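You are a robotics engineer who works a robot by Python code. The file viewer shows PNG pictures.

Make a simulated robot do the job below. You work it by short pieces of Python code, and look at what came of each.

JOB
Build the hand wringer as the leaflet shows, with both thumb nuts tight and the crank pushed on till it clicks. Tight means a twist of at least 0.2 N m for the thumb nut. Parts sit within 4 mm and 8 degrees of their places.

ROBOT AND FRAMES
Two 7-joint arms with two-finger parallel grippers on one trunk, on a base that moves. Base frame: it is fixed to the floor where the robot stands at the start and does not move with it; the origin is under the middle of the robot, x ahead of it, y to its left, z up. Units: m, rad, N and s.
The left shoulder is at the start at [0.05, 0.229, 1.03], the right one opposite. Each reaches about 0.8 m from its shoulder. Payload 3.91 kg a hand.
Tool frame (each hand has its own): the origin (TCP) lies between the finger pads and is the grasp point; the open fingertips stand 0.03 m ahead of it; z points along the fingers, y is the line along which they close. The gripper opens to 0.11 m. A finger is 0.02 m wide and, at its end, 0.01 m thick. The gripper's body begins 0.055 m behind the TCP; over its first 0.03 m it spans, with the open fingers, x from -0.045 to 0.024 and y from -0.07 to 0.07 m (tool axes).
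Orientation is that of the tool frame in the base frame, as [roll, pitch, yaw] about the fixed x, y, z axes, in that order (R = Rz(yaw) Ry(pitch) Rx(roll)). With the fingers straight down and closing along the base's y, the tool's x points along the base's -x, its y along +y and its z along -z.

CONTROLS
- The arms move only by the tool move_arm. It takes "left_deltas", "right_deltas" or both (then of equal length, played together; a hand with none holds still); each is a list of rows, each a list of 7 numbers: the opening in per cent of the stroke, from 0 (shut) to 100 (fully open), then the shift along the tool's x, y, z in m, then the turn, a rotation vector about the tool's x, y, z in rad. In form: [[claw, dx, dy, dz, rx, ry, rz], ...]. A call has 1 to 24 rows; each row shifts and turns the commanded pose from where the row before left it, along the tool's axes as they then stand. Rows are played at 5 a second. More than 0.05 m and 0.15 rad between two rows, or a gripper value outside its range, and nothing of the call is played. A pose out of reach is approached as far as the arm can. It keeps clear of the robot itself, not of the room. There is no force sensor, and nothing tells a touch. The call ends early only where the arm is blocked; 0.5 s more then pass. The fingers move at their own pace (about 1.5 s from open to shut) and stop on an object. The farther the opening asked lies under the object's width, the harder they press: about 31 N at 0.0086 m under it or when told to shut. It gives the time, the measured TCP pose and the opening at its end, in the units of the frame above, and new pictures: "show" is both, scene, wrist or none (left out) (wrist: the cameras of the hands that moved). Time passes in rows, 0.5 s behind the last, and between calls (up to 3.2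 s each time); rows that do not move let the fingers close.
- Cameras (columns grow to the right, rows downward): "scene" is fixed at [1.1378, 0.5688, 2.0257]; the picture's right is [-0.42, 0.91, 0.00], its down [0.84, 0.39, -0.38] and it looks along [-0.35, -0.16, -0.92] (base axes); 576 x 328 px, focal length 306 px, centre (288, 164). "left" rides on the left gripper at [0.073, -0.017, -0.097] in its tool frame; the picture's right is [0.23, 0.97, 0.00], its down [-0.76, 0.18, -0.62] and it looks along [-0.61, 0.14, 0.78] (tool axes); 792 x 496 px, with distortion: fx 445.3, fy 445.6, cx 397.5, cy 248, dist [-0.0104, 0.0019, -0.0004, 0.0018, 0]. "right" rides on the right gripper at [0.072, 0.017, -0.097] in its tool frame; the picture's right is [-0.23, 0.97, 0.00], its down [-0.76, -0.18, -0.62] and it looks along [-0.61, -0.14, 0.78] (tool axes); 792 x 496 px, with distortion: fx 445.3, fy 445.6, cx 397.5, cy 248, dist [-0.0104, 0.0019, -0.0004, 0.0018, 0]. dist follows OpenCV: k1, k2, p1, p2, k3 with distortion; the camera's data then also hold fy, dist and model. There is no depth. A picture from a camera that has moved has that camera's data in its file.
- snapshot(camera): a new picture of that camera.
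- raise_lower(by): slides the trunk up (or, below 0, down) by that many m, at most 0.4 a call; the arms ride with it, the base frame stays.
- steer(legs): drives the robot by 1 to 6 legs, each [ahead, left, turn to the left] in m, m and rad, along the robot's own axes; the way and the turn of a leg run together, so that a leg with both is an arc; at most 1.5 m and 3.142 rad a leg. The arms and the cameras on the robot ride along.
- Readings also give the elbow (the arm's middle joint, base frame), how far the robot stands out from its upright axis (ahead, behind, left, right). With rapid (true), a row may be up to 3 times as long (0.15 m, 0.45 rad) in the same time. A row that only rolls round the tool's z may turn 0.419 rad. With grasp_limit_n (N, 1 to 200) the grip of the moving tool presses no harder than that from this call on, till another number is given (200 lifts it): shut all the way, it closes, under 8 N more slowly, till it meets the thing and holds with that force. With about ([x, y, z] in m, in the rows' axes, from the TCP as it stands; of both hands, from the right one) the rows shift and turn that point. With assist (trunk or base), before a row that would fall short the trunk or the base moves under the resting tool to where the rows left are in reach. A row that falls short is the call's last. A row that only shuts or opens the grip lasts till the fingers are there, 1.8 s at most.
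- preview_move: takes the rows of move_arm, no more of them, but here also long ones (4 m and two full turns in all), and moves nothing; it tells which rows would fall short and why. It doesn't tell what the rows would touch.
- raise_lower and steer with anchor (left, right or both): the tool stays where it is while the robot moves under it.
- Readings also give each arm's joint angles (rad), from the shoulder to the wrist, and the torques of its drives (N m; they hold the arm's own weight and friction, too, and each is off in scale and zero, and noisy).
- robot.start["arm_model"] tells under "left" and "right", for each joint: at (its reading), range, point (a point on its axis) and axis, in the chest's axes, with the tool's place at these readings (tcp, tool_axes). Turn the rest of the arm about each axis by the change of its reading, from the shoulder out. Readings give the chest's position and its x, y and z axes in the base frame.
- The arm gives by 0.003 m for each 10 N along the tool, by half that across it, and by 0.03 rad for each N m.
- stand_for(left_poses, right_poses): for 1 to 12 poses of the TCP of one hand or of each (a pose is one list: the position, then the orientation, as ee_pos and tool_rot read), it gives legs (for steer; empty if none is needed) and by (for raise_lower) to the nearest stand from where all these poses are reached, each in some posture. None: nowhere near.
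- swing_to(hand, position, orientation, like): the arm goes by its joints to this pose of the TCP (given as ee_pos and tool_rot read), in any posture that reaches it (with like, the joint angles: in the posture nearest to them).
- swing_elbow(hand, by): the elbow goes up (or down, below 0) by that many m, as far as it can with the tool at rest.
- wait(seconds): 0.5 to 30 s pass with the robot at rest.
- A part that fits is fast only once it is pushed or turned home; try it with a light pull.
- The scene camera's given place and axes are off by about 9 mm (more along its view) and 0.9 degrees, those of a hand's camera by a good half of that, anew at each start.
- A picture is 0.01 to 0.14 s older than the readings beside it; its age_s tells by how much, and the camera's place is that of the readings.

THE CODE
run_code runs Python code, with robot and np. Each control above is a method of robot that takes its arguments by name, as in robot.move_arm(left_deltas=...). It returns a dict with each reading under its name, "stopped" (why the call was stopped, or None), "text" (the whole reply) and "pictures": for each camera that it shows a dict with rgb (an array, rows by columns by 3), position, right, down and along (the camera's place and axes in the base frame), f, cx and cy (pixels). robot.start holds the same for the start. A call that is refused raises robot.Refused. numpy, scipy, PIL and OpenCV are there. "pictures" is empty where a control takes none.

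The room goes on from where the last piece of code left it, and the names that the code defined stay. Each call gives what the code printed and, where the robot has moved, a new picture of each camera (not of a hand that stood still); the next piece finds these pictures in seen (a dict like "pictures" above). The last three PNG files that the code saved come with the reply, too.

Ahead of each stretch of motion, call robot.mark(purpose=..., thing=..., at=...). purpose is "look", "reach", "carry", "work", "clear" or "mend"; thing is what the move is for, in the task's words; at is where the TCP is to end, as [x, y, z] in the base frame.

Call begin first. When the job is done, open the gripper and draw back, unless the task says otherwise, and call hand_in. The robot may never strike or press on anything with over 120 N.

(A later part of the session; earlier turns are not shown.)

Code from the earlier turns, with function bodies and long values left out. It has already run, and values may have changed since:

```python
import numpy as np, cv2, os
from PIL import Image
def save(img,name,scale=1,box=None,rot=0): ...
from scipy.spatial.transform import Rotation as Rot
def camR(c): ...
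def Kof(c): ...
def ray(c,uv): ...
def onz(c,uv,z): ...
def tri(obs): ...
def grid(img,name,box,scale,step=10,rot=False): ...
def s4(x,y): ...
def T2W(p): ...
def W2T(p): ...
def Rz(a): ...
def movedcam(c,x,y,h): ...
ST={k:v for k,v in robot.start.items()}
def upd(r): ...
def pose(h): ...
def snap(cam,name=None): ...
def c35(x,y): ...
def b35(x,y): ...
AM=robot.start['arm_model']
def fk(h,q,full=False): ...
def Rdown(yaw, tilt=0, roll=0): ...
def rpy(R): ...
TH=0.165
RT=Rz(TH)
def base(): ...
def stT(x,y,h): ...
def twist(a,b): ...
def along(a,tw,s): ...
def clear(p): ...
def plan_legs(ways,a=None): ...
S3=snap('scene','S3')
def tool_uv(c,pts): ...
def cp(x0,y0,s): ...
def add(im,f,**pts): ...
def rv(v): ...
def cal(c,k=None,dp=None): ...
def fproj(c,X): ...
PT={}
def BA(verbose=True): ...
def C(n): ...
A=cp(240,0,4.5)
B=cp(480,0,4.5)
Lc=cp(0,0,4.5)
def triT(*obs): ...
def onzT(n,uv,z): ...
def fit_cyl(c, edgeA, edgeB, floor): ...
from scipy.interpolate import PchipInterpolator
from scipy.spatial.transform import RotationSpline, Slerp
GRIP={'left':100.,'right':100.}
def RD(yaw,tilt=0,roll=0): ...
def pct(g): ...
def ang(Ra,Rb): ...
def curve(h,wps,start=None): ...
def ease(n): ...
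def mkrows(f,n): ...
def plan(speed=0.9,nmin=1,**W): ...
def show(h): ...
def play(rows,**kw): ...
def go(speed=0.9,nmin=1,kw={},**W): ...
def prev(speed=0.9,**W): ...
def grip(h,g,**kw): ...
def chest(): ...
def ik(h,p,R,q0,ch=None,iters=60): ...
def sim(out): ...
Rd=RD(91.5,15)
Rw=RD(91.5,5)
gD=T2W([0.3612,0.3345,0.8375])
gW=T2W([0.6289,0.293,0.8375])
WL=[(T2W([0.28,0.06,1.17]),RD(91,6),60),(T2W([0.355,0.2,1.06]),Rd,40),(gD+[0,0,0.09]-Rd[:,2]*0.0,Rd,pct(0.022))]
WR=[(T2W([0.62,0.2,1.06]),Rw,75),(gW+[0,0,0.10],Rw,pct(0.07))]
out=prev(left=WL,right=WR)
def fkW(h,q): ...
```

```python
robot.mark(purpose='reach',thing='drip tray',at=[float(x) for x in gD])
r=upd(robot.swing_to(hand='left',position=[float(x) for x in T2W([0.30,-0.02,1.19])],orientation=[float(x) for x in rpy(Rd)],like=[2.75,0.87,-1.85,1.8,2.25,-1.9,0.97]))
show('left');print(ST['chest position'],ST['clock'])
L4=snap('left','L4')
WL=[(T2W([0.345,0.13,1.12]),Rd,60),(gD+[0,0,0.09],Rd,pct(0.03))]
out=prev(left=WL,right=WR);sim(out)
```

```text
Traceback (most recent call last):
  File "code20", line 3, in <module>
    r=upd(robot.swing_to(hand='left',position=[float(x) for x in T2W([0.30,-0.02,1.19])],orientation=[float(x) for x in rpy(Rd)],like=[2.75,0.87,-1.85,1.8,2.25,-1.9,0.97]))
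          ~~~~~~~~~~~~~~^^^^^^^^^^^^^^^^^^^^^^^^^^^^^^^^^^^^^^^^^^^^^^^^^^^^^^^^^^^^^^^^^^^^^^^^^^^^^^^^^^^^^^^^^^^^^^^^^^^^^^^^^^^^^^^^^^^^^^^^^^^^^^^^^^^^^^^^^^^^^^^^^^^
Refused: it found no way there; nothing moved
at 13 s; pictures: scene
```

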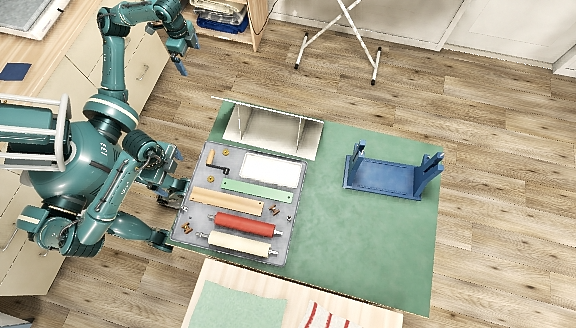

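```python
LEAF=np.array([[0.016+0.15*a,0.066+0.421*b,0.803+0.257*a] for a in np.linspace(0,1,12) for b in np.linspace(0,1,22)])
HP=np.array([[0,y,z] for y in(-.068,.068) for z in(0.03,0,-0.03,-0.06,-0.1)]+[[-.045,y,-.07] for y in(-.07,0,.07)]+[[0.085,0,-0.1]])
def leafclear(p,R,pts):
    X=np.vstack([p+HP@R.T]);d=np.linalg.norm(W2T(X)[:,None]-LEAF[None],axis=2).min()
    arm=np.vstack([np.linspace(pts[3],pts[5],6),np.linspace(pts[5],p-0.1*R[:,2],3)])
    return min(d,np.linalg.norm(W2T(arm)[:,None]-LEAF[None],axis=2).min()-0.055)
q0=np.array(ST['left_joint angles']);p0=fkW('left',q0)[0];res=[]
for x in(0.28,0.34,0.40):
  for y in(-0.05,0.0,0.05):
    for z in(1.05,1.1,1.14):
      for tilt in(15,30):
        for like in([2.7,0.9,-2.0,1.7,2.2,-1.7,0.9],[2.0,1.0,-1.4,1.7,1.9,-1.9,0.9],[1.6,0.9,-1.1,1.7,1.6,-1.9,0.9]):
            tgt=T2W([x,y,z]);q1,e,pts=ik('left',tgt,RD(91.5,tilt),like)
            if e>1e-3: continue
            F=[fkW('left',q0+(q1-q0)*s) for s in np.linspace(0,1,15)];Pp=np.array([f[0] for f in F])
            u=(tgt-p0)/np.linalg.norm(tgt-p0);t=((Pp-p0)@u).clip(0,np.linalg.norm(tgt-p0));dev=np.linalg.norm(Pp-p0-t[:,None]*u,axis=1).max()
            dip=min(z,p0[2])-Pp[:,2].min()
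            if dev<0.19 and dip<0.045: res.append((min(leafclear(*f) for f in F),x,y,z,tilt,dev,dip,q1))
res.sort(key=lambda r:-r[0])
for r_ in res[:25]: print(np.round(r_[:7],3),r_[7].round(2))
```

```text
[ 0.1    0.28  -0.05   1.1   15.     0.115  0.027] [ 2.23  1.1  -1.25  2.19  2.15 -1.99  1.27]
[ 0.1    0.28  -0.05   1.1   15.     0.115  0.027] [ 2.23  1.1  -1.25  2.19  2.15 -1.99  1.26]
[ 0.095  0.28  -0.05   1.1   30.     0.113  0.023] [ 2.41  1.19 -1.35  2.35  2.02 -1.85  1.25]
[ 0.092  0.28  -0.05   1.1   30.     0.115  0.023] [ 2.5   1.2  -1.45  2.34  2.03 -1.82  1.23]
[ 0.086  0.28  -0.05   1.05  15.     0.113  0.004] [ 2.08  1.18 -1.21  2.34  2.07 -1.92  1.29]
[ 0.085  0.28  -0.05   1.05  15.     0.114  0.004] [ 2.15  1.18 -1.28  2.34  2.07 -1.89  1.27]
[ 0.084  0.34  -0.05   1.1   15.     0.112  0.029] [ 2.21  0.9  -1.23  2.18  2.16 -1.93  1.46]
[ 0.084  0.34  -0.05   1.1   15.     0.112  0.029] [ 2.24  0.9  -1.26  2.18  2.17 -1.91  1.45]
[ 0.082  0.28  -0.05   1.1   15.     0.125  0.032] [ 2.87  1.09 -1.98  2.19  2.24 -1.75  1.08]
[ 0.081  0.34  -0.05   1.1   30.     0.109  0.023] [ 2.4   0.96 -1.34  2.33  2.04 -1.79  1.46]
[ 0.081  0.34  -0.05   1.1   30.     0.109  0.023] [ 2.49  0.97 -1.44  2.33  2.05 -1.75  1.44]
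[ 0.079  0.28  -0.05   1.1   30.     0.123  0.027] [ 2.95  1.17 -1.95  2.34  2.08 -1.67  1.15]
[ 0.071  0.28  -0.05   1.05  15.     0.127  0.005] [ 2.82  1.16 -2.03  2.34  2.15 -1.66  1.13]
[ 0.068  0.34  -0.05   1.1   15.     0.114  0.025] [ 2.83  0.89 -1.93  2.18  2.31 -1.62  1.21]
[ 0.068  0.34  -0.05   1.1   30.     0.109  0.019] [ 2.92  0.95 -1.91  2.33  2.14 -1.53  1.31]
[ 0.065  0.4   -0.05   1.1   15.     0.114  0.032] [ 2.25  0.69 -1.28  2.13  2.16 -1.85  1.59]
[ 0.065  0.4   -0.05   1.1   30.     0.112  0.029] [ 2.33  0.71 -1.28  2.28  2.01 -1.79  1.65]
[ 0.064  0.4   -0.05   1.1   30.     0.111  0.027] [ 2.39  0.73 -1.34  2.28  2.02 -1.75  1.64]
[ 0.063  0.28   0.     1.05  30.     0.129  0.016] [ 1.98  1.19 -1.17  2.38  1.75 -1.81  1.22]
[ 0.063  0.34  -0.05   1.05  15.     0.116 -0.   ] [ 2.34  0.98 -1.5   2.33  2.12 -1.73  1.42]
[ 0.063  0.28   0.     1.05  30.     0.131  0.016] [ 2.11  1.2  -1.31  2.38  1.77 -1.76  1.21]
[ 0.063  0.4   -0.05   1.1   15.     0.116  0.035] [ 2.17  0.67 -1.19  2.13  2.14 -1.9   1.63]
[ 0.061  0.28   0.     1.1   15.     0.13   0.042] [ 2.17  1.04 -1.3   2.07  2.01 -1.97  1.16]
[ 0.06   0.34  -0.05   1.05  15.     0.117 -0.   ] [ 2.42  0.98 -1.59  2.33  2.14 -1.69  1.4 ]
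[ 0.06   0.28   0.     1.1   15.     0.131  0.043] [ 2.22  1.05 -1.36  2.07  2.02 -1.94  1.14]
at 13 s; pictures: none, as the robot has not moved
```

```python
robot.mark(purpose='reach',thing='drip tray',at=[float(x) for x in gD])
r=upd(robot.swing_to(hand='left',position=[float(x) for x in T2W([0.33,-0.05,1.10])],orientation=[float(x) for x in rpy(Rd)],like=[2.35,0.93,-1.4,2.18,2.2,-1.86,1.38]))
show('left');print(ST['chest position'],ST['clock'])
L4=snap('left','L4')
WL=[(T2W([0.355,0.15,1.04]),Rd,60),(gD+[0,0,0.09],Rd,pct(0.03))]
out=prev(left=WL,right=WR);sim(out)
```

```text
Traceback (most recent call last):
  File "code22", line 3, in <module>
    r=upd(robot.swing_to(hand='left',position=[float(x) for x in T2W([0.33,-0.05,1.10])],orientation=[float(x) for x in rpy(Rd)],like=[2.35,0.93,-1.4,2.18,2.2,-1.86,1.38]))
          ~~~~~~~~~~~~~~^^^^^^^^^^^^^^^^^^^^^^^^^^^^^^^^^^^^^^^^^^^^^^^^^^^^^^^^^^^^^^^^^^^^^^^^^^^^^^^^^^^^^^^^^^^^^^^^^^^^^^^^^^^^^^^^^^^^^^^^^^^^^^^^^^^^^^^^^^^^^^^^^^^
Refused: it found no way there; nothing moved
at 13 s; pictures: scene
```

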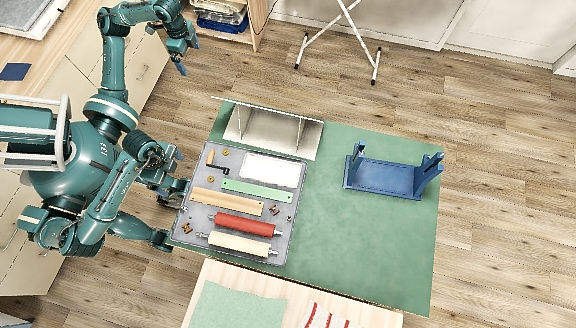

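```python
cands=[r_ for r_ in res if r_[0]>0.05]
cands.sort(key=lambda r_:(r_[6]>0.02,-r_[0]))
done=False
for r_ in cands:
    try:
        r=upd(robot.swing_to(hand='left',position=[float(x) for x in T2W(r_[1:4])],orientation=[float(x) for x in rpy(RD(91.5,r_[4]))],like=[float(x) for x in r_[7]]))
        print('ok',r_);done=True;break
    except robot.Refused as e: print(np.round(r_[:7],3),e)
show('left');print(ST['chest position'],ST['clock'])
```

```text
ok (np.float64(0.08563772933829977), 0.28, -0.05, 1.05, 15, np.float64(0.11322322908458582), np.float64(0.0041811728054022), array([ 2.0793,  1.1758, -1.2108,  2.3367,  2.068 , -1.9154,  1.2852]))
left T [ 0.2804 -0.0498  1.0503] z [-0.009  0.261 -0.965] x [ 0.028 -0.965 -0.261] gap 0.1099 elbowT [ 0.022 -0.162  1.102] q [2.018, 1.168, -1.147, 2.347, 2.056, -1.932, 1.304] tq [5.35, -2.13, 3.51, -2.91, -0.14, 0.29, -0.06]
[1.0731, -0.3115, 1.0326] 16.8
at 17 s; pictures: scene, left
```

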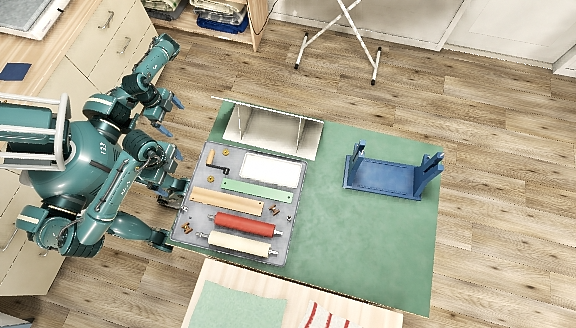

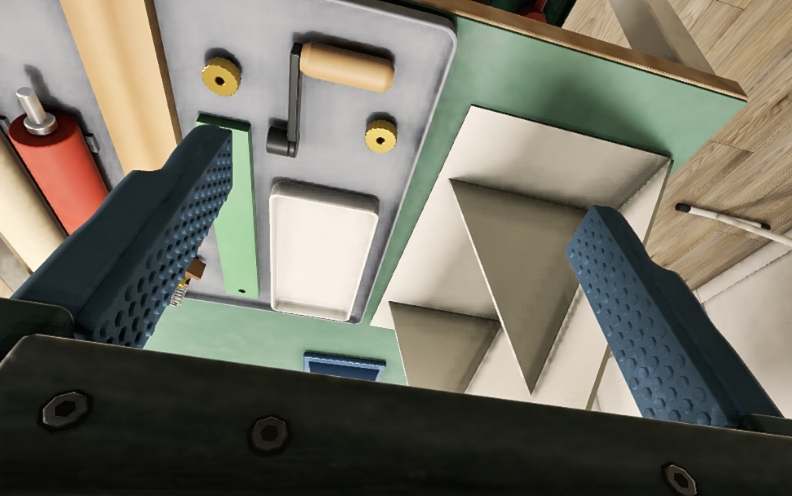

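```python
L4=snap('left','L4')
def overlay(c,polys,name,box,scale,step=20,col=(255,0,0),dots=()):
    c=C(c) if isinstance(c,str) else c
    im=grid(c['rgb'],None,box,scale,step)
    f=lambda X:((fproj(c,X)-box[:2]+.5)*scale-.5)
    for pl in polys: cv2.polylines(im,[np.round(f(np.array(pl))*16).astype(np.int32)],False,col,1,cv2.LINE_AA,4)
    for d in dots: cv2.drawMarker(im,tuple(np.round(f(np.array(d))[0]).astype(int).tolist()),(0,255,255),cv2.MARKER_CROSS,10,1)
    if name: Image.fromarray(im).save(name)
    return im
def rect(c,yaw,a,b,F=None):
    F=F or T2W;R=Rz(np.radians(yaw));return [F(np.array(c)+R@[sx*a/2,sy*b/2,0]) for sx,sy in((1,1),(1,-1),(-1,-1),(-1,1),(1,1))]
overlay('L4',[rect([0.3078,0.3225,0.8185],1.5,0.111,0.247)],'a.png',(170,20,450,340),4.5,dots=[PT[k] for k in('nut1','nut2','gh2','gFR','gNR')])
def clr(out,h='left'):
    q=np.array(ST[h+'_joint angles']);m=[]
    for p,R,g in out[h][1]:
        q,e,pts=ik(h,p,R,q);m.append(leafclear(p,R,pts))
    return np.round(m,3)
WL=[(T2W([0.365,0.10,1.06]),Rd,65),(gD+[0,0,0.09],Rd,pct(0.03))]
out=prev(left=WL,right=WR);sim(out);print(clr(out))
```

```text
12 rows: every row is in reach
left 0 tcp [ 0.28 -0.05  1.05] wr [ 0.282 -0.099  1.234] el [ 0.021 -0.164  1.1  ] q [ 2.02  1.17 -1.15  2.35  2.06 -1.93  1.31] 0.0
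left 3 tcp [0.343 0.04  1.059] wr [ 0.345 -0.009  1.243] el [ 0.079 -0.083  1.122] q [ 1.96  0.84 -1.26  2.06  1.85 -1.89  1.29] 0.0
left 6 tcp [0.373 0.149 1.053] wr [0.374 0.1   1.236] el [ 0.132 -0.037  1.121] q [ 1.9   0.63 -1.35  1.66  1.65 -1.83  1.07] 0.0
left 9 tcp [0.378 0.257 0.994] wr [0.379 0.208 1.178] el [ 0.181 -0.003  1.096] q [ 1.78  0.45 -1.44  1.25  1.49 -1.66  0.81] 0.0
left 12 tcp [0.361 0.334 0.927] wr [0.363 0.285 1.111] el [0.232 0.018 1.066] q [ 1.68  0.28 -1.49  0.8   1.43 -1.5   0.54] 0.0
right 0 tcp [0.514 0.084 1.165] wr [0.513 0.084 1.355] el [ 0.755 -0.033  1.22 ] q [ 2.21  0.06 -1.42  1.08  2.09 -2.    1.18] 0.0
right 3 tcp [0.575 0.133 1.126] wr [0.575 0.126 1.315] el [ 0.808 -0.02   1.195] q [ 2.12  0.23 -1.48  1.19  1.98 -1.94  1.05] 0.0
right 6 tcp [0.618 0.193 1.068] wr [0.619 0.177 1.257] el [ 0.835 -0.009  1.161] q [ 2.01  0.32 -1.54  1.19  1.84 -1.82  0.88] 0.0
right 9 tcp [0.628 0.252 0.997] wr [0.628 0.236 1.186] el [0.817 0.01  1.124] q [ 1.88  0.26 -1.61  1.    1.74 -1.7   0.73] 0.0
right 12 tcp [0.629 0.293 0.937] wr [0.629 0.276 1.127] el [0.787 0.023 1.092] q [ 1.77  0.17 -1.65  0.78  1.69 -1.6   0.59] 0.0
[0.124 0.116 0.108 0.108 0.088 0.073 0.059 0.046 0.034 0.024 0.017 0.02  0.027]
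at 17 s; pictures: scene, a.png
```

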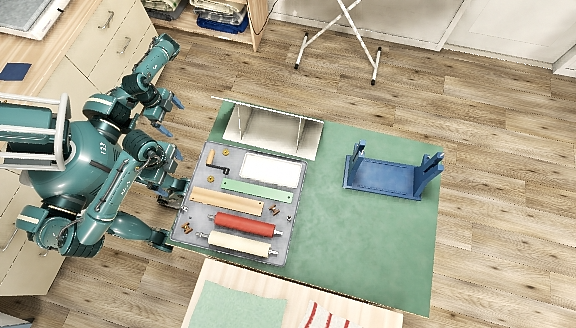

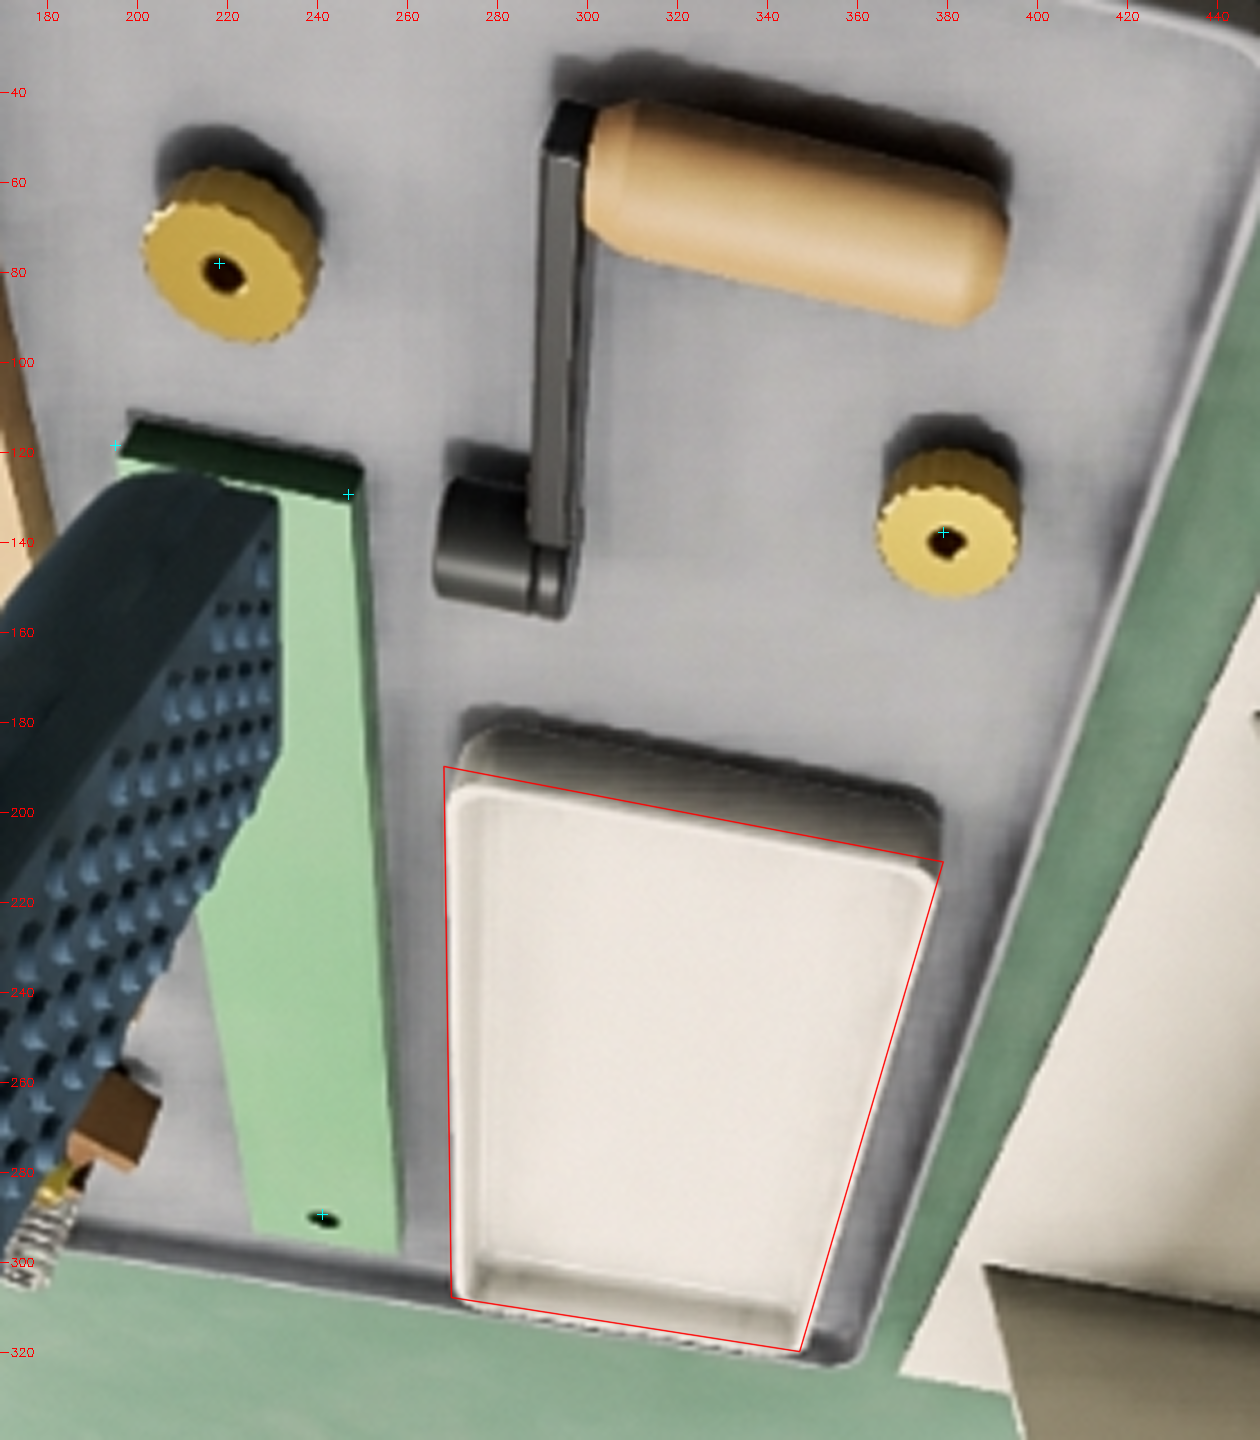

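```python
add('L4',cp(170,20,4.5),nut2=(223,274),nut1=(946,541),gh2=(323,1219),gFR=(117,456),gNR=(351,502))
robot.mark(purpose='reach',thing='drip tray (left hand), cream roller (right hand)',at=[float(x) for x in gD])
WL=[(T2W([0.375,0.14,1.05]),Rd,60)]
r=go(left=WL,right=WR);print(ST['chest position'])
L5=snap('left','L5');R5=snap('right','R5')
WL=[(gD+[0,0,0.09],Rd,pct(0.03)),(gD,Rd)]
out=prev(left=WL);sim(out);print(clr(out))
```

```text
left T [0.3753 0.1398 1.0499] z [-0.004  0.255 -0.967] x [ 0.022 -0.967 -0.255] gap 0.0663 elbowT [ 0.126 -0.048  1.133] q [1.963, 0.644, -1.436, 1.7, 1.707, -1.772, 1.093] tq [12.15, -0.59, 5.54, -1.98, -0.15, 0.22, -0.05]
right T [0.6282 0.2924 0.9369] z [-0.007  0.085 -0.996] x [ 0.026 -0.996 -0.085] gap 0.0702 elbowT [0.787 0.019 1.103] q [1.822, 0.164, -1.787, 0.792, 1.822, -1.55, 0.586] tq [16.74, 1.0, 3.87, -0.57, -0.02, -0.01, 0.06]
[1.0729, -0.3113, 1.0328]
11 rows: every row is in reach
left 0 tcp [0.375 0.14  1.05 ] wr [0.376 0.091 1.234] el [ 0.127 -0.045  1.134] q [ 1.96  0.65 -1.44  1.7   1.71 -1.77  1.1 ] 0.0
left 3 tcp [0.368 0.247 1.021] wr [0.369 0.198 1.205] el [ 0.172 -0.013  1.119] q [ 1.87  0.48 -1.5   1.27  1.58 -1.67  0.81] 0.0
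left 6 tcp [0.362 0.324 0.961] wr [0.363 0.275 1.145] el [0.226 0.013 1.09 ] q [ 1.76  0.3  -1.55  0.84  1.51 -1.53  0.57] 0.0
left 9 tcp [0.361 0.334 0.88 ] wr [0.363 0.285 1.063] el [0.225 0.018 1.051] q [ 1.63  0.3  -1.59  0.85  1.47 -1.39  0.58] 0.0
left 11 tcp [0.361 0.334 0.837] wr [0.363 0.285 1.021] el [0.224 0.019 1.03 ] q [ 1.56  0.3  -1.6   0.85  1.44 -1.32  0.59] 0.0
[0.072 0.064 0.05  0.041 0.034 0.03  0.03  0.03  0.024 0.022 0.024 0.026]
at 19 s; pictures: scene, right, left
```

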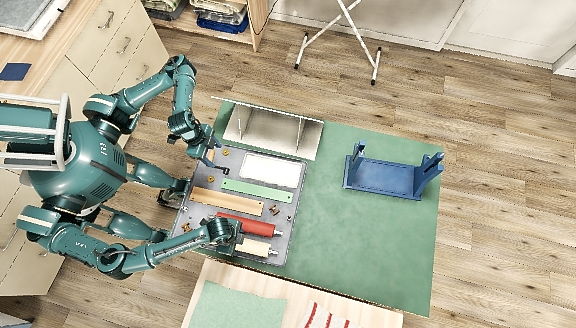

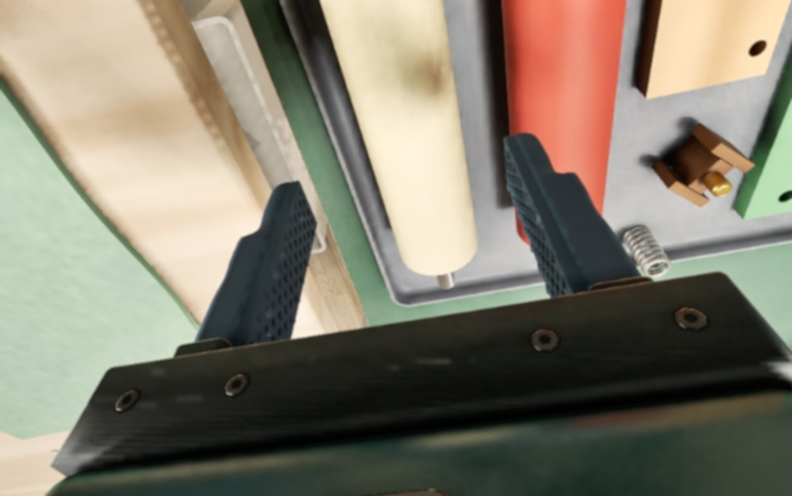

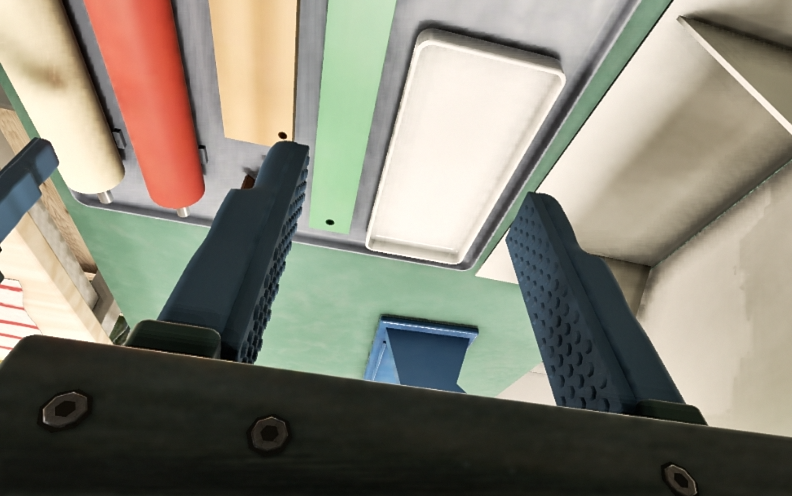

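```python
def cyl(c0,c1,r,cam,F=None):
    F=F or T2W;a,b=F(c0),F(c1);ax=(b-a)/np.linalg.norm(b-a);u=np.cross(ax,[0.3,0.1,1] if abs(ax[2])<.9 else [1,0,0]);u/=np.linalg.norm(u);v=np.cross(ax,u)
    t=np.linspace(0,2*np.pi,41);ring=r*(np.outer(np.cos(t),u)+np.outer(np.sin(t),v))
    w=cam['position']-a;w-=ax*(w@ax);d=np.linalg.norm(w);w/=d;n=np.cross(ax,w);k=r/d
    return [a+ring,b+ring]+[np.array([a,b])+r*(k*w+s*np.sqrt(1-k*k)*n) for s in(1,-1)]
BA(False)
wd=np.array([-0.027,1,0]);wc=np.array([0.6289,0.291,0.8255]);rc=np.array([0.5538,0.288,0.8255])
def rollers(c): return cyl(wc-0.116*wd,wc+0.116*wd,0.0245,c)+cyl(rc-0.116*wd,rc+0.116*wd,0.0245,c)+cyl(wc+0.116*wd,wc+0.152*wd,0.005,c)+cyl(rc+0.116*wd,rc+0.152*wd,0.005,c)
overlay('R5',rollers(C('R5')),'a.png',(300,0,792,310),3,dots=[PT[k] for k in('wh2','gh2','wFL','wNL')])
overlay('L5',rollers(C('L5'))+[rect([0.3078,0.3225,0.8185],1.5,0.111,0.247)],'b.png',(40,0,600,390),2.7,dots=[PT[k] for k in('wh2','gh2','wFL','wNL')])
```

```text
at 19 s; pictures: a.png, b.png
```

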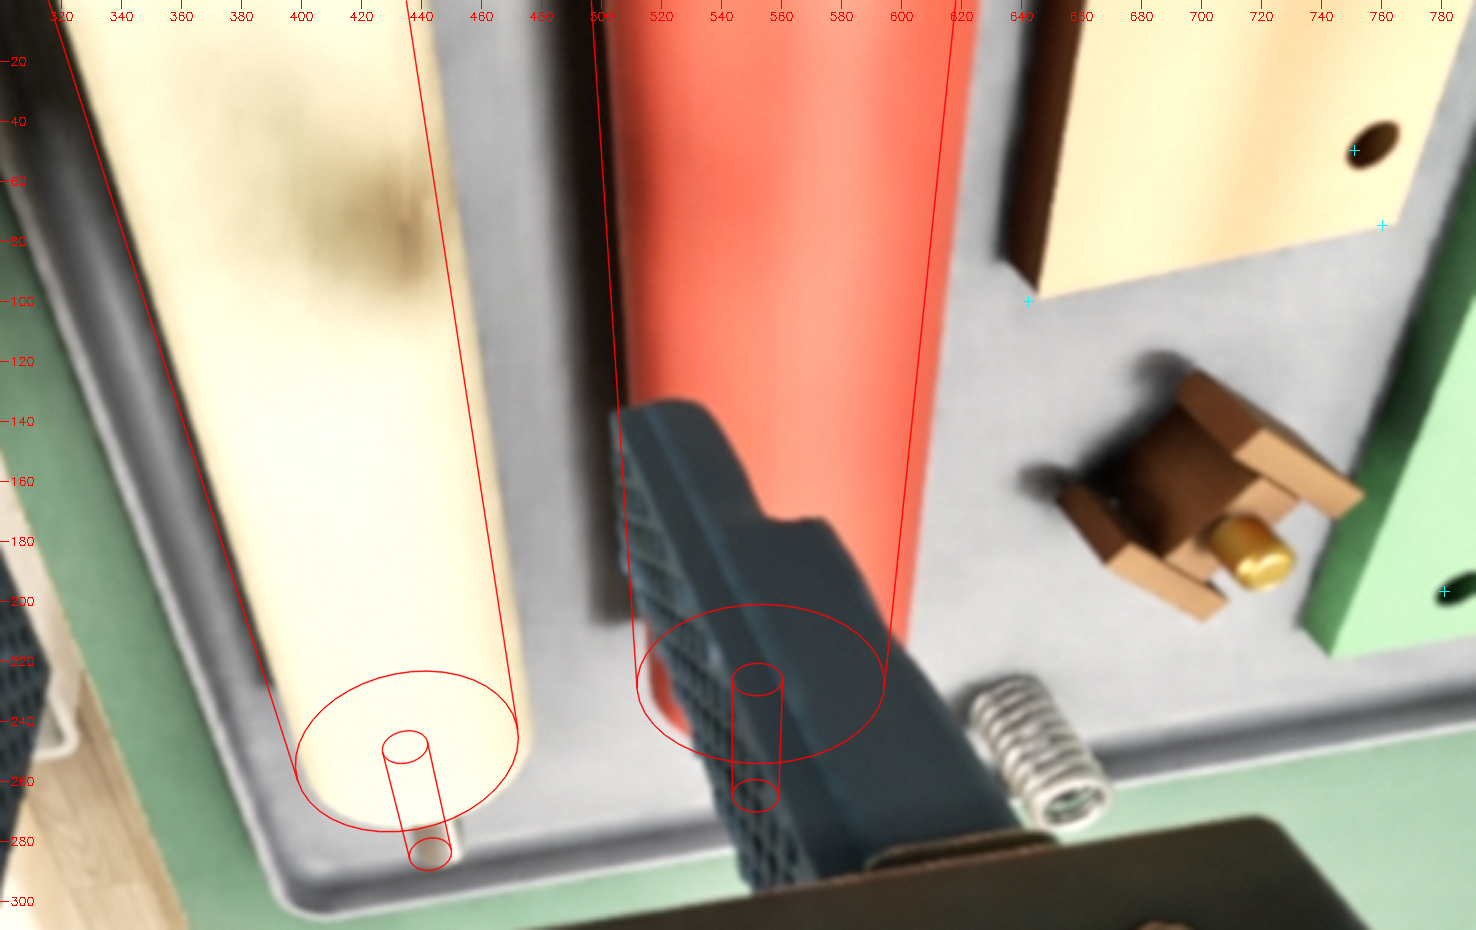

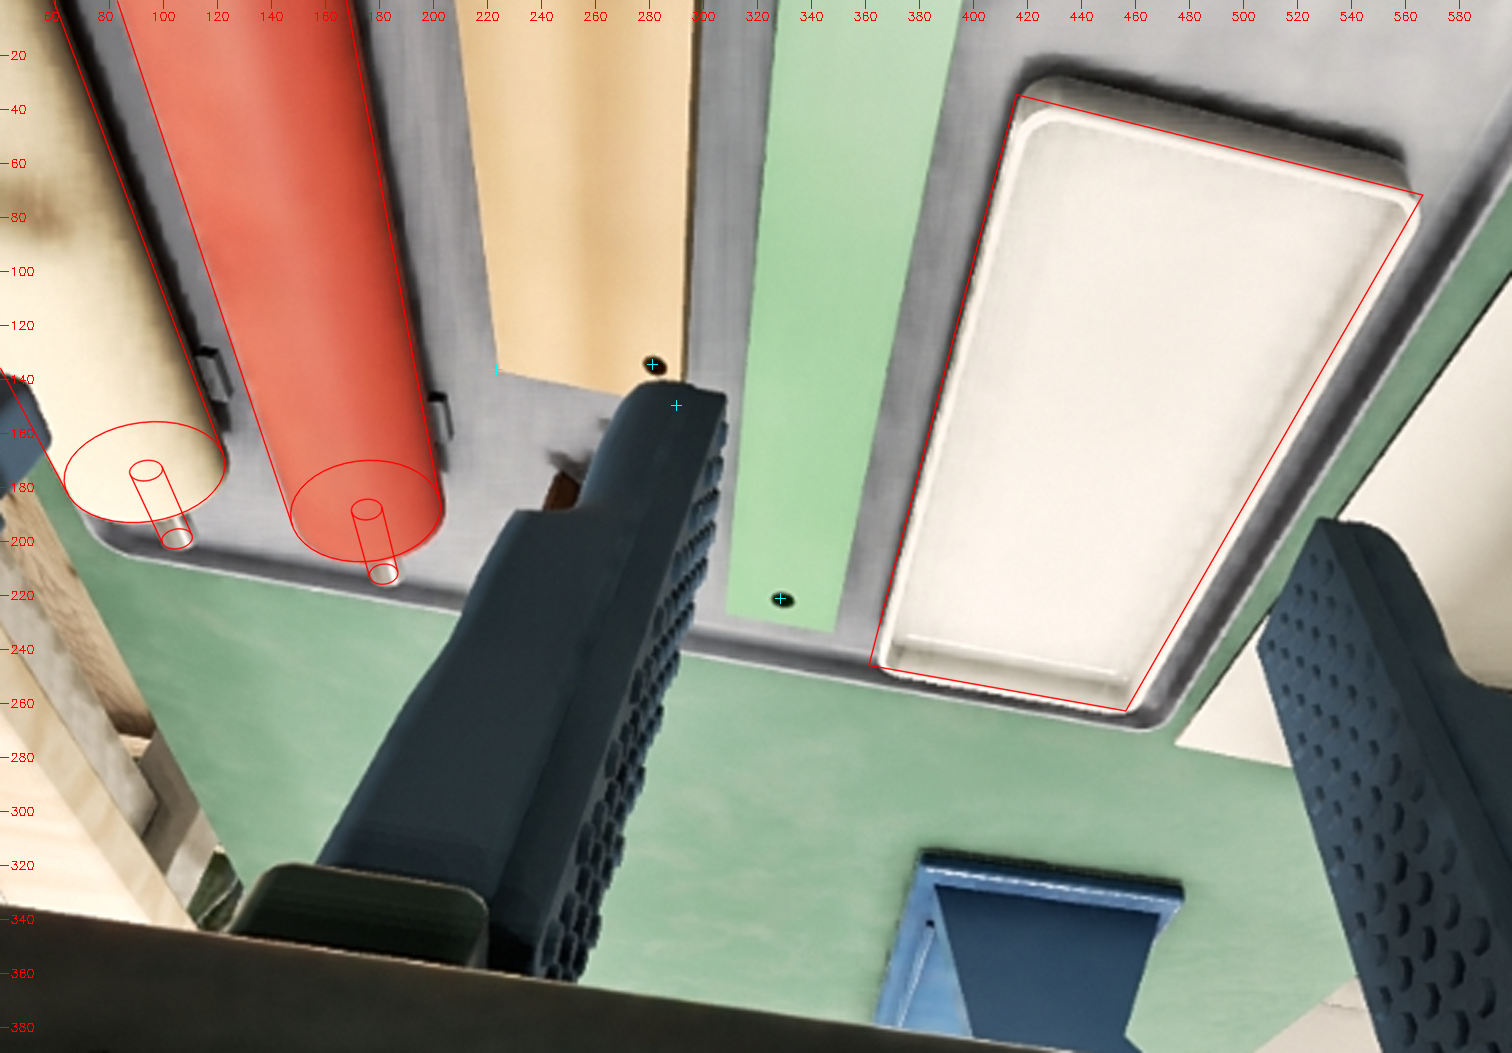

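```python
f=cp(300,0,3);add('R5',f,wh2=(1373,144),wFL=(1040,298),wNL=(1396,223),b2pin=(1266,568),s2top=(1072,801),gFL=(1334,659))
add('R3',A,b2pin=(1102,1157),s2top=(1062,1312),gFL=(1255,1209),gNL=(1403,1182))
g=cp(40,0,2.7);add('L5',g,wh2=(654,365),wFL=(498,371),gh2=(782,600),gFL=(726,613),gNL=(835,631),stand2=(1175,744))
add('L4',cp(170,20,4.5),gFL=(252,1229),gNL=(399,1252),stand2=(899,1374))
add('S0',None,stand2=(314.5,160))
BA()
for n in('gh1','gh2','wh2','nut1','nut2','b2pin','s2top','stand','stand2','tab'): print(n,W2T(PT[n]))
print('white',fit_cyl(C('R5'),[f(66,0),f(299,780)],[f(432,0),f(531,735)],0.801))
print('white',fit_cyl(C('R3'),[A(206,606),A(500,1290)],[A(414,552),A(662,1250)],0.801))
print('drip',triT(('R3',B(383,419)),('L3',Lc(582,643)),('L5',g(1017,99)),('L4',cp(170,20,4.5)(447,777))))
for z in(0.82,):
    print(onzT('L5',g(1017,99),z),onzT('L5',g(1427,200),z),onzT('L5',g(872,672),z),onzT('L5',g(1130,716),z))
```

```text
cost 20.21364500637348 119
left [-0.0043 -0.0046  0.0072  0.0016  0.0005 -0.0009] sd [0.0003 0.0004 0.001  0.002  0.0017 0.0013]
right [-0.0025  0.0012 -0.0107  0.0064 -0.0071  0.001 ] sd [0.0004 0.0005 0.0012 0.0022 0.002  0.0016]
scene [-0.0004  0.0005  0.01    0.0023  0.0077 -0.012 ] sd [0.006  0.0061 0.0042 0.0048 0.0046 0.0042]
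finger [-0.0004  0.0001 -0.0001]
L0 max px 0.33 g910t [-0.0001 -0.0001 -0.     -0.0003  0.0001  0.0002]
L1 max px 0.4 lBR [-0.0002 -0.      0.0001  0.0003  0.0004 -0.001 ]
L2 max px 0.58 gridBR [ 0.0002  0.0004 -0.0001  0.0009 -0.0003  0.0009]
L3 max px 0.34 stand [ 0.0001 -0.0001 -0.     -0.0003  0.      0.0001]
L4 max px 0.58 gFL [-0.     -0.0002 -0.      0.0002  0.      0.0007]
L5 max px 0.24 gNL [ 0.0002  0.     -0.0001 -0.0002 -0.     -0.0009]
R0 max px 0.14 tab [ 0.0002  0.      0.0001  0.0001 -0.0005  0.0001]
R1 max px 0.4 gridBR [-0.0001  0.0001  0.      0.0005  0.0001  0.0004]
R2 max px 0.56 gFR [ 0.0002 -0.0004  0.0001 -0.0004 -0.0011 -0.0005]
R3 max px 0.56 gFR [-0.0007  0.      0.0001  0.0001  0.0018  0.0005]
R5 max px 0.12 gFL [ 0.0001  0.0002 -0.0002 -0.0001 -0.0004 -0.0003]
S0 max px 0.38 gh1 None
gh1 [0.4082 0.1529 0.8139]
gh2 [0.4001 0.4231 0.8137]
wh2 [0.4535 0.3168 0.8162]
nut1 [0.2744 0.1089 0.8187]
nut2 [0.4059 0.0886 0.8185]
b2pin [0.4675 0.3789 0.8449]
s2top [0.4846 0.4452 0.8367]
stand [0.2081 0.0662 0.8019]
stand2 [0.2086 0.4894 0.7992]
tab [-0.0002  0.003   0.7978]
white (array([0.6242, 0.412 , 0.8265]), array([-0.0188,  0.9994,  0.0302]), np.float64(0.025517828346044644))
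white (array([0.6287, 0.2342, 0.8259]), array([-0.0264,  0.9996,  0.0098]), np.float64(0.02491094516358689))
drip (array([0.3655, 0.2005, 0.8216]), array([0.0007, 0.0005, 0.001 , 0.0008]))
[0.3664 0.2011 0.82  ] [0.2547 0.1983 0.82  ] [0.3584 0.4503 0.82  ] [0.247  0.4463 0.82  ]
at 19 s; pictures: none, as the robot has not moved
```

```python
Rd=RD(91.7,15);Rw=RD(91.4,5)
gD=T2W([0.3603,0.3345,0.8405]);gW=T2W([0.6272,0.293,0.840])
WL=[(T2W([0.368,0.29,1.02]),Rd,35),(gD+[0,0,0.07],Rd,pct(0.018)),(gD,Rd)]
WR=[(gW+[0,0,0.05],Rw,pct(0.059)),(gW,Rw)]
r=go(0.7,left=WL,right=WR)
L6=snap('left','L6');R6=snap('right','R6')
```

```text
left T [0.359  0.3339 0.8396] z [-0.011  0.259 -0.966] x [ 0.026 -0.966 -0.259] gap 0.0184 elbowT [0.226 0.017 1.027] q [1.564, 0.3, -1.588, 0.843, 1.433, -1.333, 0.583] tq [14.89, -0.73, 3.92, -0.23, 0.01, 0.26, 0.02]
right T [0.6284 0.2926 0.8402] z [ 0.003  0.089 -0.996] x [ 0.028 -0.996 -0.089] gap 0.0594 elbowT [0.791 0.028 1.059] q [1.682, 0.18, -1.847, 0.852, 1.766, -1.384, 0.628] tq [17.4, 1.09, 3.72, -0.71, -0.06, 0.05, 0.05]
at 22 s; pictures: scene, right, left
```

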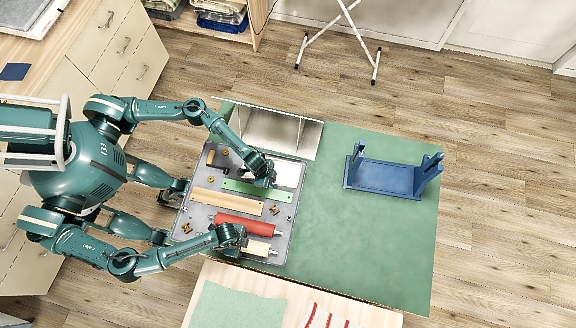

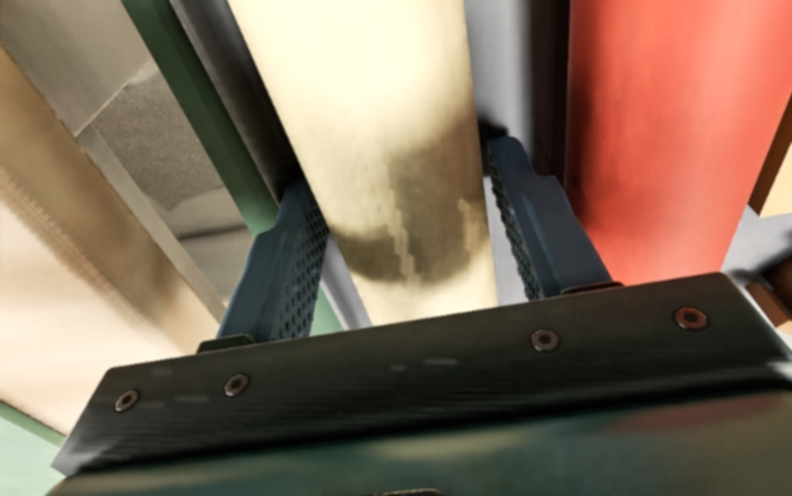

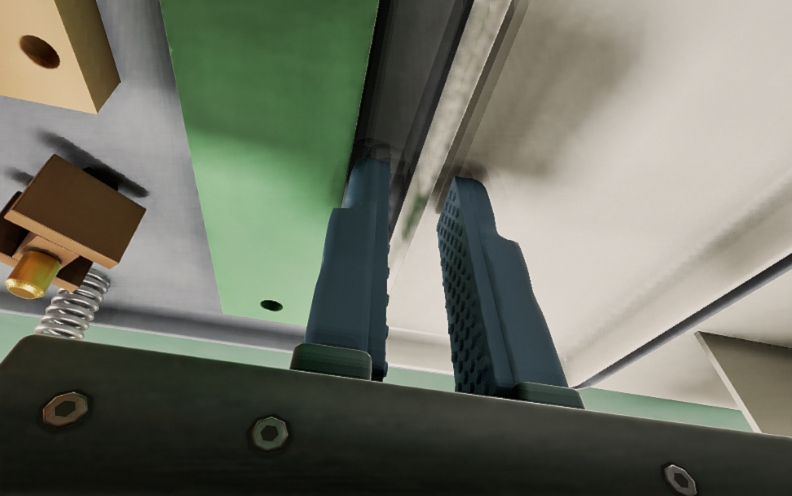

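```python
r=play({'left':[[0.,0,0,0,0,0,0]],'right':[[0.,0,0,0,0,0,0]]})
L7=snap('left','L7');R7=snap('right','R7')
robot.mark(purpose='carry',thing='drip tray and cream roller',at=[0.55,0.72,0.86])
r=upd(robot.raise_lower(by=0.13));show('left');show('right');print(ST['chest position'],ST['clock'])
L8=snap('left','L8');R8=snap('right','R8')
Image.fromarray(np.hstack([L7['rgb'],R7['rgb']])).save('a.png')
```

```text
left T [0.359  0.3338 0.8396] z [-0.009  0.261 -0.965] x [ 0.027 -0.965 -0.261] gap 0.0026 elbowT [0.223 0.016 1.025] q [1.564, 0.302, -1.587, 0.846, 1.433, -1.333, 0.586] tq [14.74, 0.2, 3.79, 0.18, -0.04, 0.31, -0.02]
right T [0.628  0.2924 0.8405] z [-0.003  0.089 -0.996] x [ 0.027 -0.996 -0.089] gap 0.0494 elbowT [0.79  0.028 1.057] q [1.682, 0.183, -1.845, 0.855, 1.768, -1.382, 0.63] tq [17.01, 2.21, 3.38, -1.48, -0.45, -0.35, -0.02]
left T [0.3585 0.3359 0.9671] z [-0.006  0.26  -0.966] x [ 0.028 -0.965 -0.26 ] gap 0.0026 elbowT [0.222 0.015 1.158] q [1.576, 0.305, -1.607, 0.85, 1.454, -1.325, 0.588] tq [18.11, 0.17, 5.12, -0.24, -0.11, 0.24, -0.08]
right T [0.6289 0.293  0.9685] z [ 0.001  0.087 -0.996] x [ 0.027 -0.996 -0.087] gap 0.0494 elbowT [0.793 0.026 1.19 ] q [1.691, 0.183, -1.855, 0.859, 1.777, -1.381, 0.632] tq [22.13, 0.53, 6.12, -1.99, 0.05, 0.01, 0.03]
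[1.0733, -0.311, 1.157] 25.8
at 26 s; pictures: scene, right, left, a.png
```

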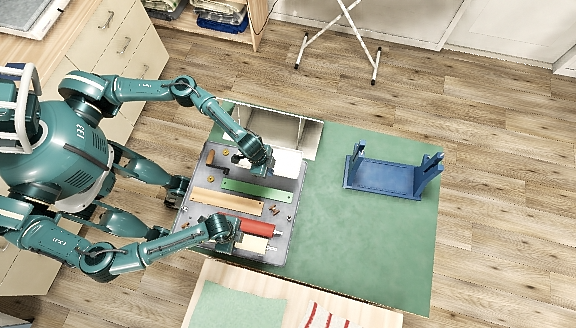

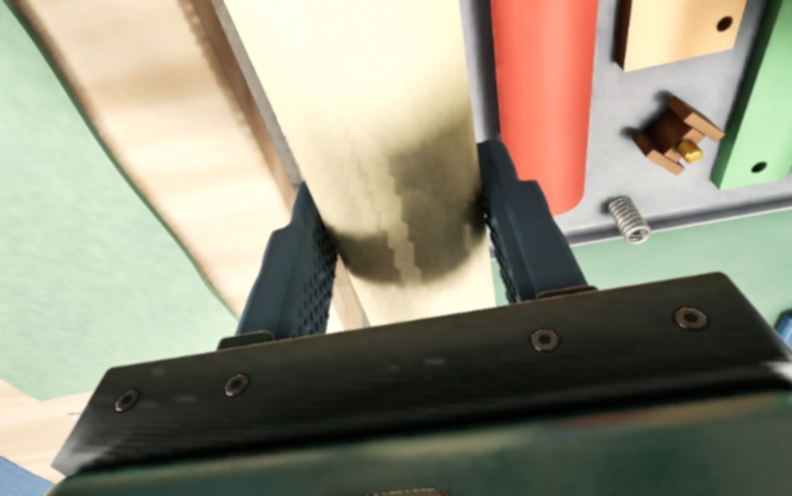

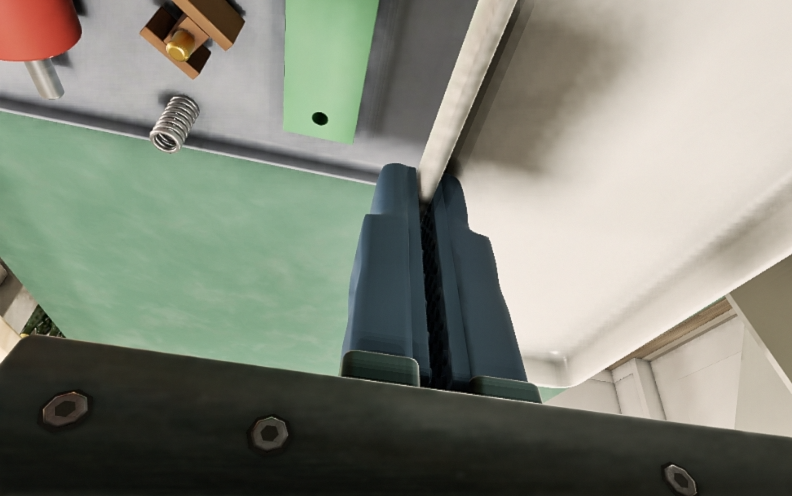

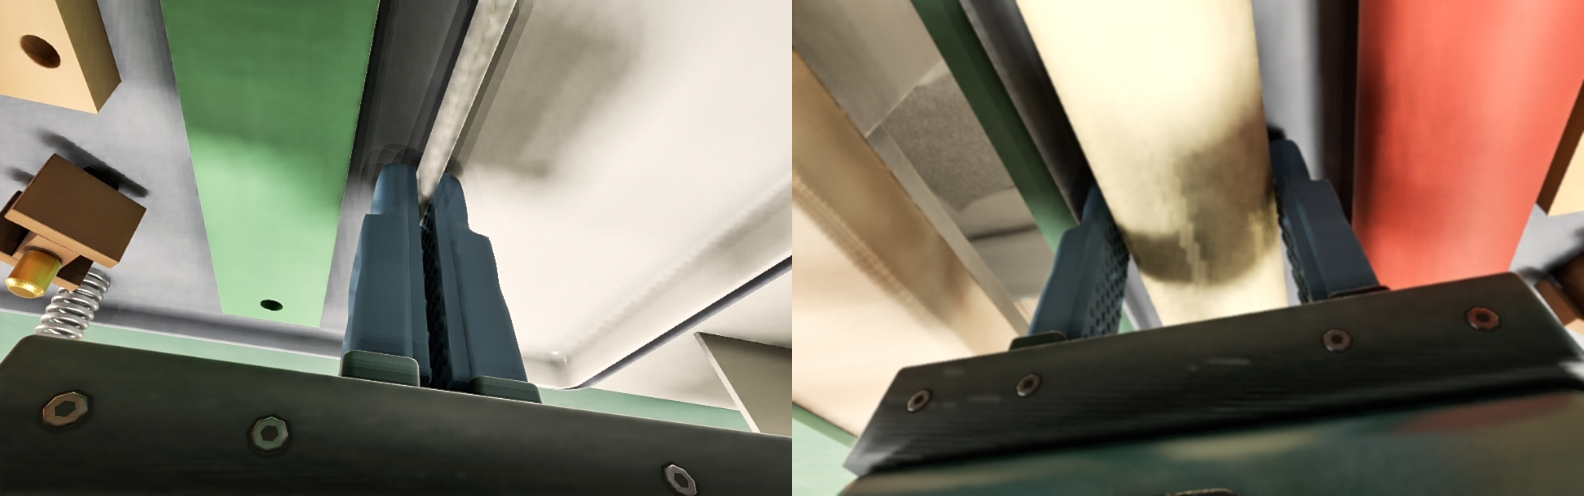

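```python
add('L7',None,wh2=(39,51),gh2=(271,305),wNL=(97,113.5),stand2=(695,333))
add('L8',None,gh2=(320,118.7),gFL=(283,131),gNL=(352.5,143.5),b2pin=(177,50),s2top=(165,139))
add('R8',None,wh2=(724,23),gh2=(758.7,166.7),b2pin=(692,155),s2top=(637,234))
BA()
def inhand(c,pT,yaw): 
    c=C(c) if isinstance(c,str) else c
    return (T2W(pT)-c['tp'])@c['tR'],c['tR'].T@RT@Rz(np.radians(yaw))
HD=inhand('L7',[0.3062,0.3228,0.8035],1.7)   # drip tray: centre of its underside
HW=inhand('R7',[0.6275,0.291,0.828],1.5)     # cream roller: centre
print(HD,HW)
def B2W(p):
    b=base();return Rz(b[2])@np.array(p,float)+[b[0],b[1],0]
def RB(yaw,tilt=0,roll=0): return Rdown(base()[2]+np.radians(yaw),np.radians(tilt),np.radians(roll))
ASM=stT(-0.335,0.75,np.radians(4));MID=stT(-0.275,-0.275,np.radians(45))
plan_legs([MID,ASM])
WL=[(B2W([0.60,0.16,1.10]),Rd),(B2W([0.38,0.20,1.16]),Rd)]
WR=[(B2W([0.56,-0.12,1.09]),Rw),(B2W([0.42,-0.22,1.16]),Rw)]
out=prev(left=WL,right=WR);sim(out);print(clr(out))
```

```text
cost 411.53303131776823 145
left [-0.0043 -0.0044  0.0076  0.0001  0.0006 -0.0007] sd [0.0003 0.0004 0.001  0.0017 0.0015 0.0013]
right [-0.0025  0.0011 -0.0104  0.0064 -0.0071  0.0005] sd [0.0003 0.0005 0.0011 0.0019 0.0018 0.0015]
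scene [-0.0002  0.0003  0.0112  0.0011  0.0087 -0.0077] sd [0.006  0.0061 0.0042 0.0049 0.0046 0.0047]
finger [-0.0004 -0.     -0.    ]
L0 max px 0.34 g910t [-0.     -0.0001 -0.     -0.0003 -0.0001  0.0002]
L1 max px 0.34 lBR [-0.0001 -0.      0.0001  0.0001  0.     -0.0008]
L2 max px 0.6 gridBR [ 0.0002  0.0005  0.      0.0012 -0.0004  0.0009]
L3 max px 0.29 stand [ 0.0001 -0.0001  0.      0.      0.0002  0.0003]
L4 max px 23.96 stand2 [-0.0001 -0.0001 -0.0001  0.0003 -0.0008  0.0009]
L5 max px 42.1 stand2 [ 0.0001 -0.0005  0.0001 -0.0001 -0.0016  0.0011]
L7 max px 1.26 stand2 [-0.0001  0.0011 -0.0001 -0.0004  0.0037 -0.0041]
L8 max px 1.12 gFL [ 0.0005 -0.0004 -0.0002 -0.001  -0.0009  0.0003]
R0 max px 0.13 tab [ 0.0002 -0.      0.0001 -0.0001 -0.0004  0.0001]
R1 max px 0.46 gridBR [-0.0002  0.      0.      0.0003  0.0002  0.0007]
R2 max px 0.58 gFR [ 0.0002 -0.0005  0.0001 -0.0007 -0.0011 -0.0004]
R3 max px 0.52 gFR [-0.0007 -0.0001  0.0001 -0.0001  0.0015  0.0007]
R5 max px 0.51 b2pin [ 0.0006 -0.     -0.0003 -0.0003 -0.0005 -0.0012]
R8 max px 0.88 s2top [-0.001   0.0005  0.0003  0.0005  0.0012  0.0001]
S0 max px 25.88 stand2 None
(array([0.0199, 0.053 , 0.0322]), array([[-0.0068, -0.9653, -0.2612],
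       [-1.    ,  0.0056,  0.0052],
       [-0.0036,  0.2612, -0.9653]])) (array([0.0025, 0.0005, 0.0123]), array([[ 0.0006, -0.996 , -0.0889],
       [-1.    , -0.0007,  0.0006],
       [-0.0006,  0.0889, -0.996 ]]))
leg [-0.26   0.79  -0.789] clear table/cab [0.334 0.472]
leg [ 0.378  0.978 -0.716] clear table/cab [0.335 0.585]
11 rows: every row is in reach
left 0 tcp [0.359 0.336 0.967] wr [0.36  0.287 1.151] el [0.224 0.018 1.157] q [ 1.58  0.31 -1.61  0.85  1.45 -1.32  0.58] 0.0
left 3 tcp [0.372 0.295 1.068] wr [0.373 0.245 1.251] el [0.197 0.006 1.208] q [ 1.75  0.4  -1.56  1.1   1.51 -1.51  0.72] 0.0
left 6 tcp [0.363 0.218 1.126] wr [0.365 0.169 1.31 ] el [ 0.147 -0.024  1.235] q [ 1.86  0.57 -1.51  1.46  1.58 -1.65  0.91] 0.0
left 9 tcp [0.342 0.1   1.157] wr [0.344 0.051 1.34 ] el [ 0.087 -0.074  1.245] q [ 1.96  0.81 -1.43  1.92  1.73 -1.77  1.15] 0.0
left 11 tcp [0.332 0.045 1.16 ] wr [ 0.333 -0.004  1.344] el [ 0.065 -0.099  1.245] q [ 2.    0.91 -1.38  2.1   1.82 -1.8   1.25] 0.0
right 0 tcp [0.629 0.293 0.968] wr [0.629 0.276 1.158] el [0.793 0.027 1.188] q [ 1.69  0.18 -1.85  0.86  1.78 -1.38  0.63] 0.0
right 3 tcp [0.638 0.256 1.051] wr [0.638 0.24  1.24 ] el [0.832 0.01  1.238] q [ 1.86  0.31 -1.82  1.11  1.82 -1.5   0.74] 0.0
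right 6 tcp [0.666 0.198 1.114] wr [0.667 0.182 1.303] el [ 0.886 -0.022  1.273] q [ 2.01  0.49 -1.78  1.4   1.88 -1.59  0.86] 0.0
right 9 tcp [0.723 0.121 1.153] wr [0.724 0.104 1.342] el [ 0.956 -0.078  1.284] q [ 2.15  0.76 -1.74  1.72  1.95 -1.69  0.93] 0.0
right 11 tcp [0.752 0.087 1.16 ] wr [0.752 0.07  1.349] el [ 0.985 -0.106  1.278] q [ 2.2   0.89 -1.73  1.85  1.97 -1.73  0.95] 0.0
[0.068 0.075 0.092 0.107 0.12  0.131 0.134 0.133 0.131 0.128 0.124 0.122]
at 26 s; pictures: scene
```

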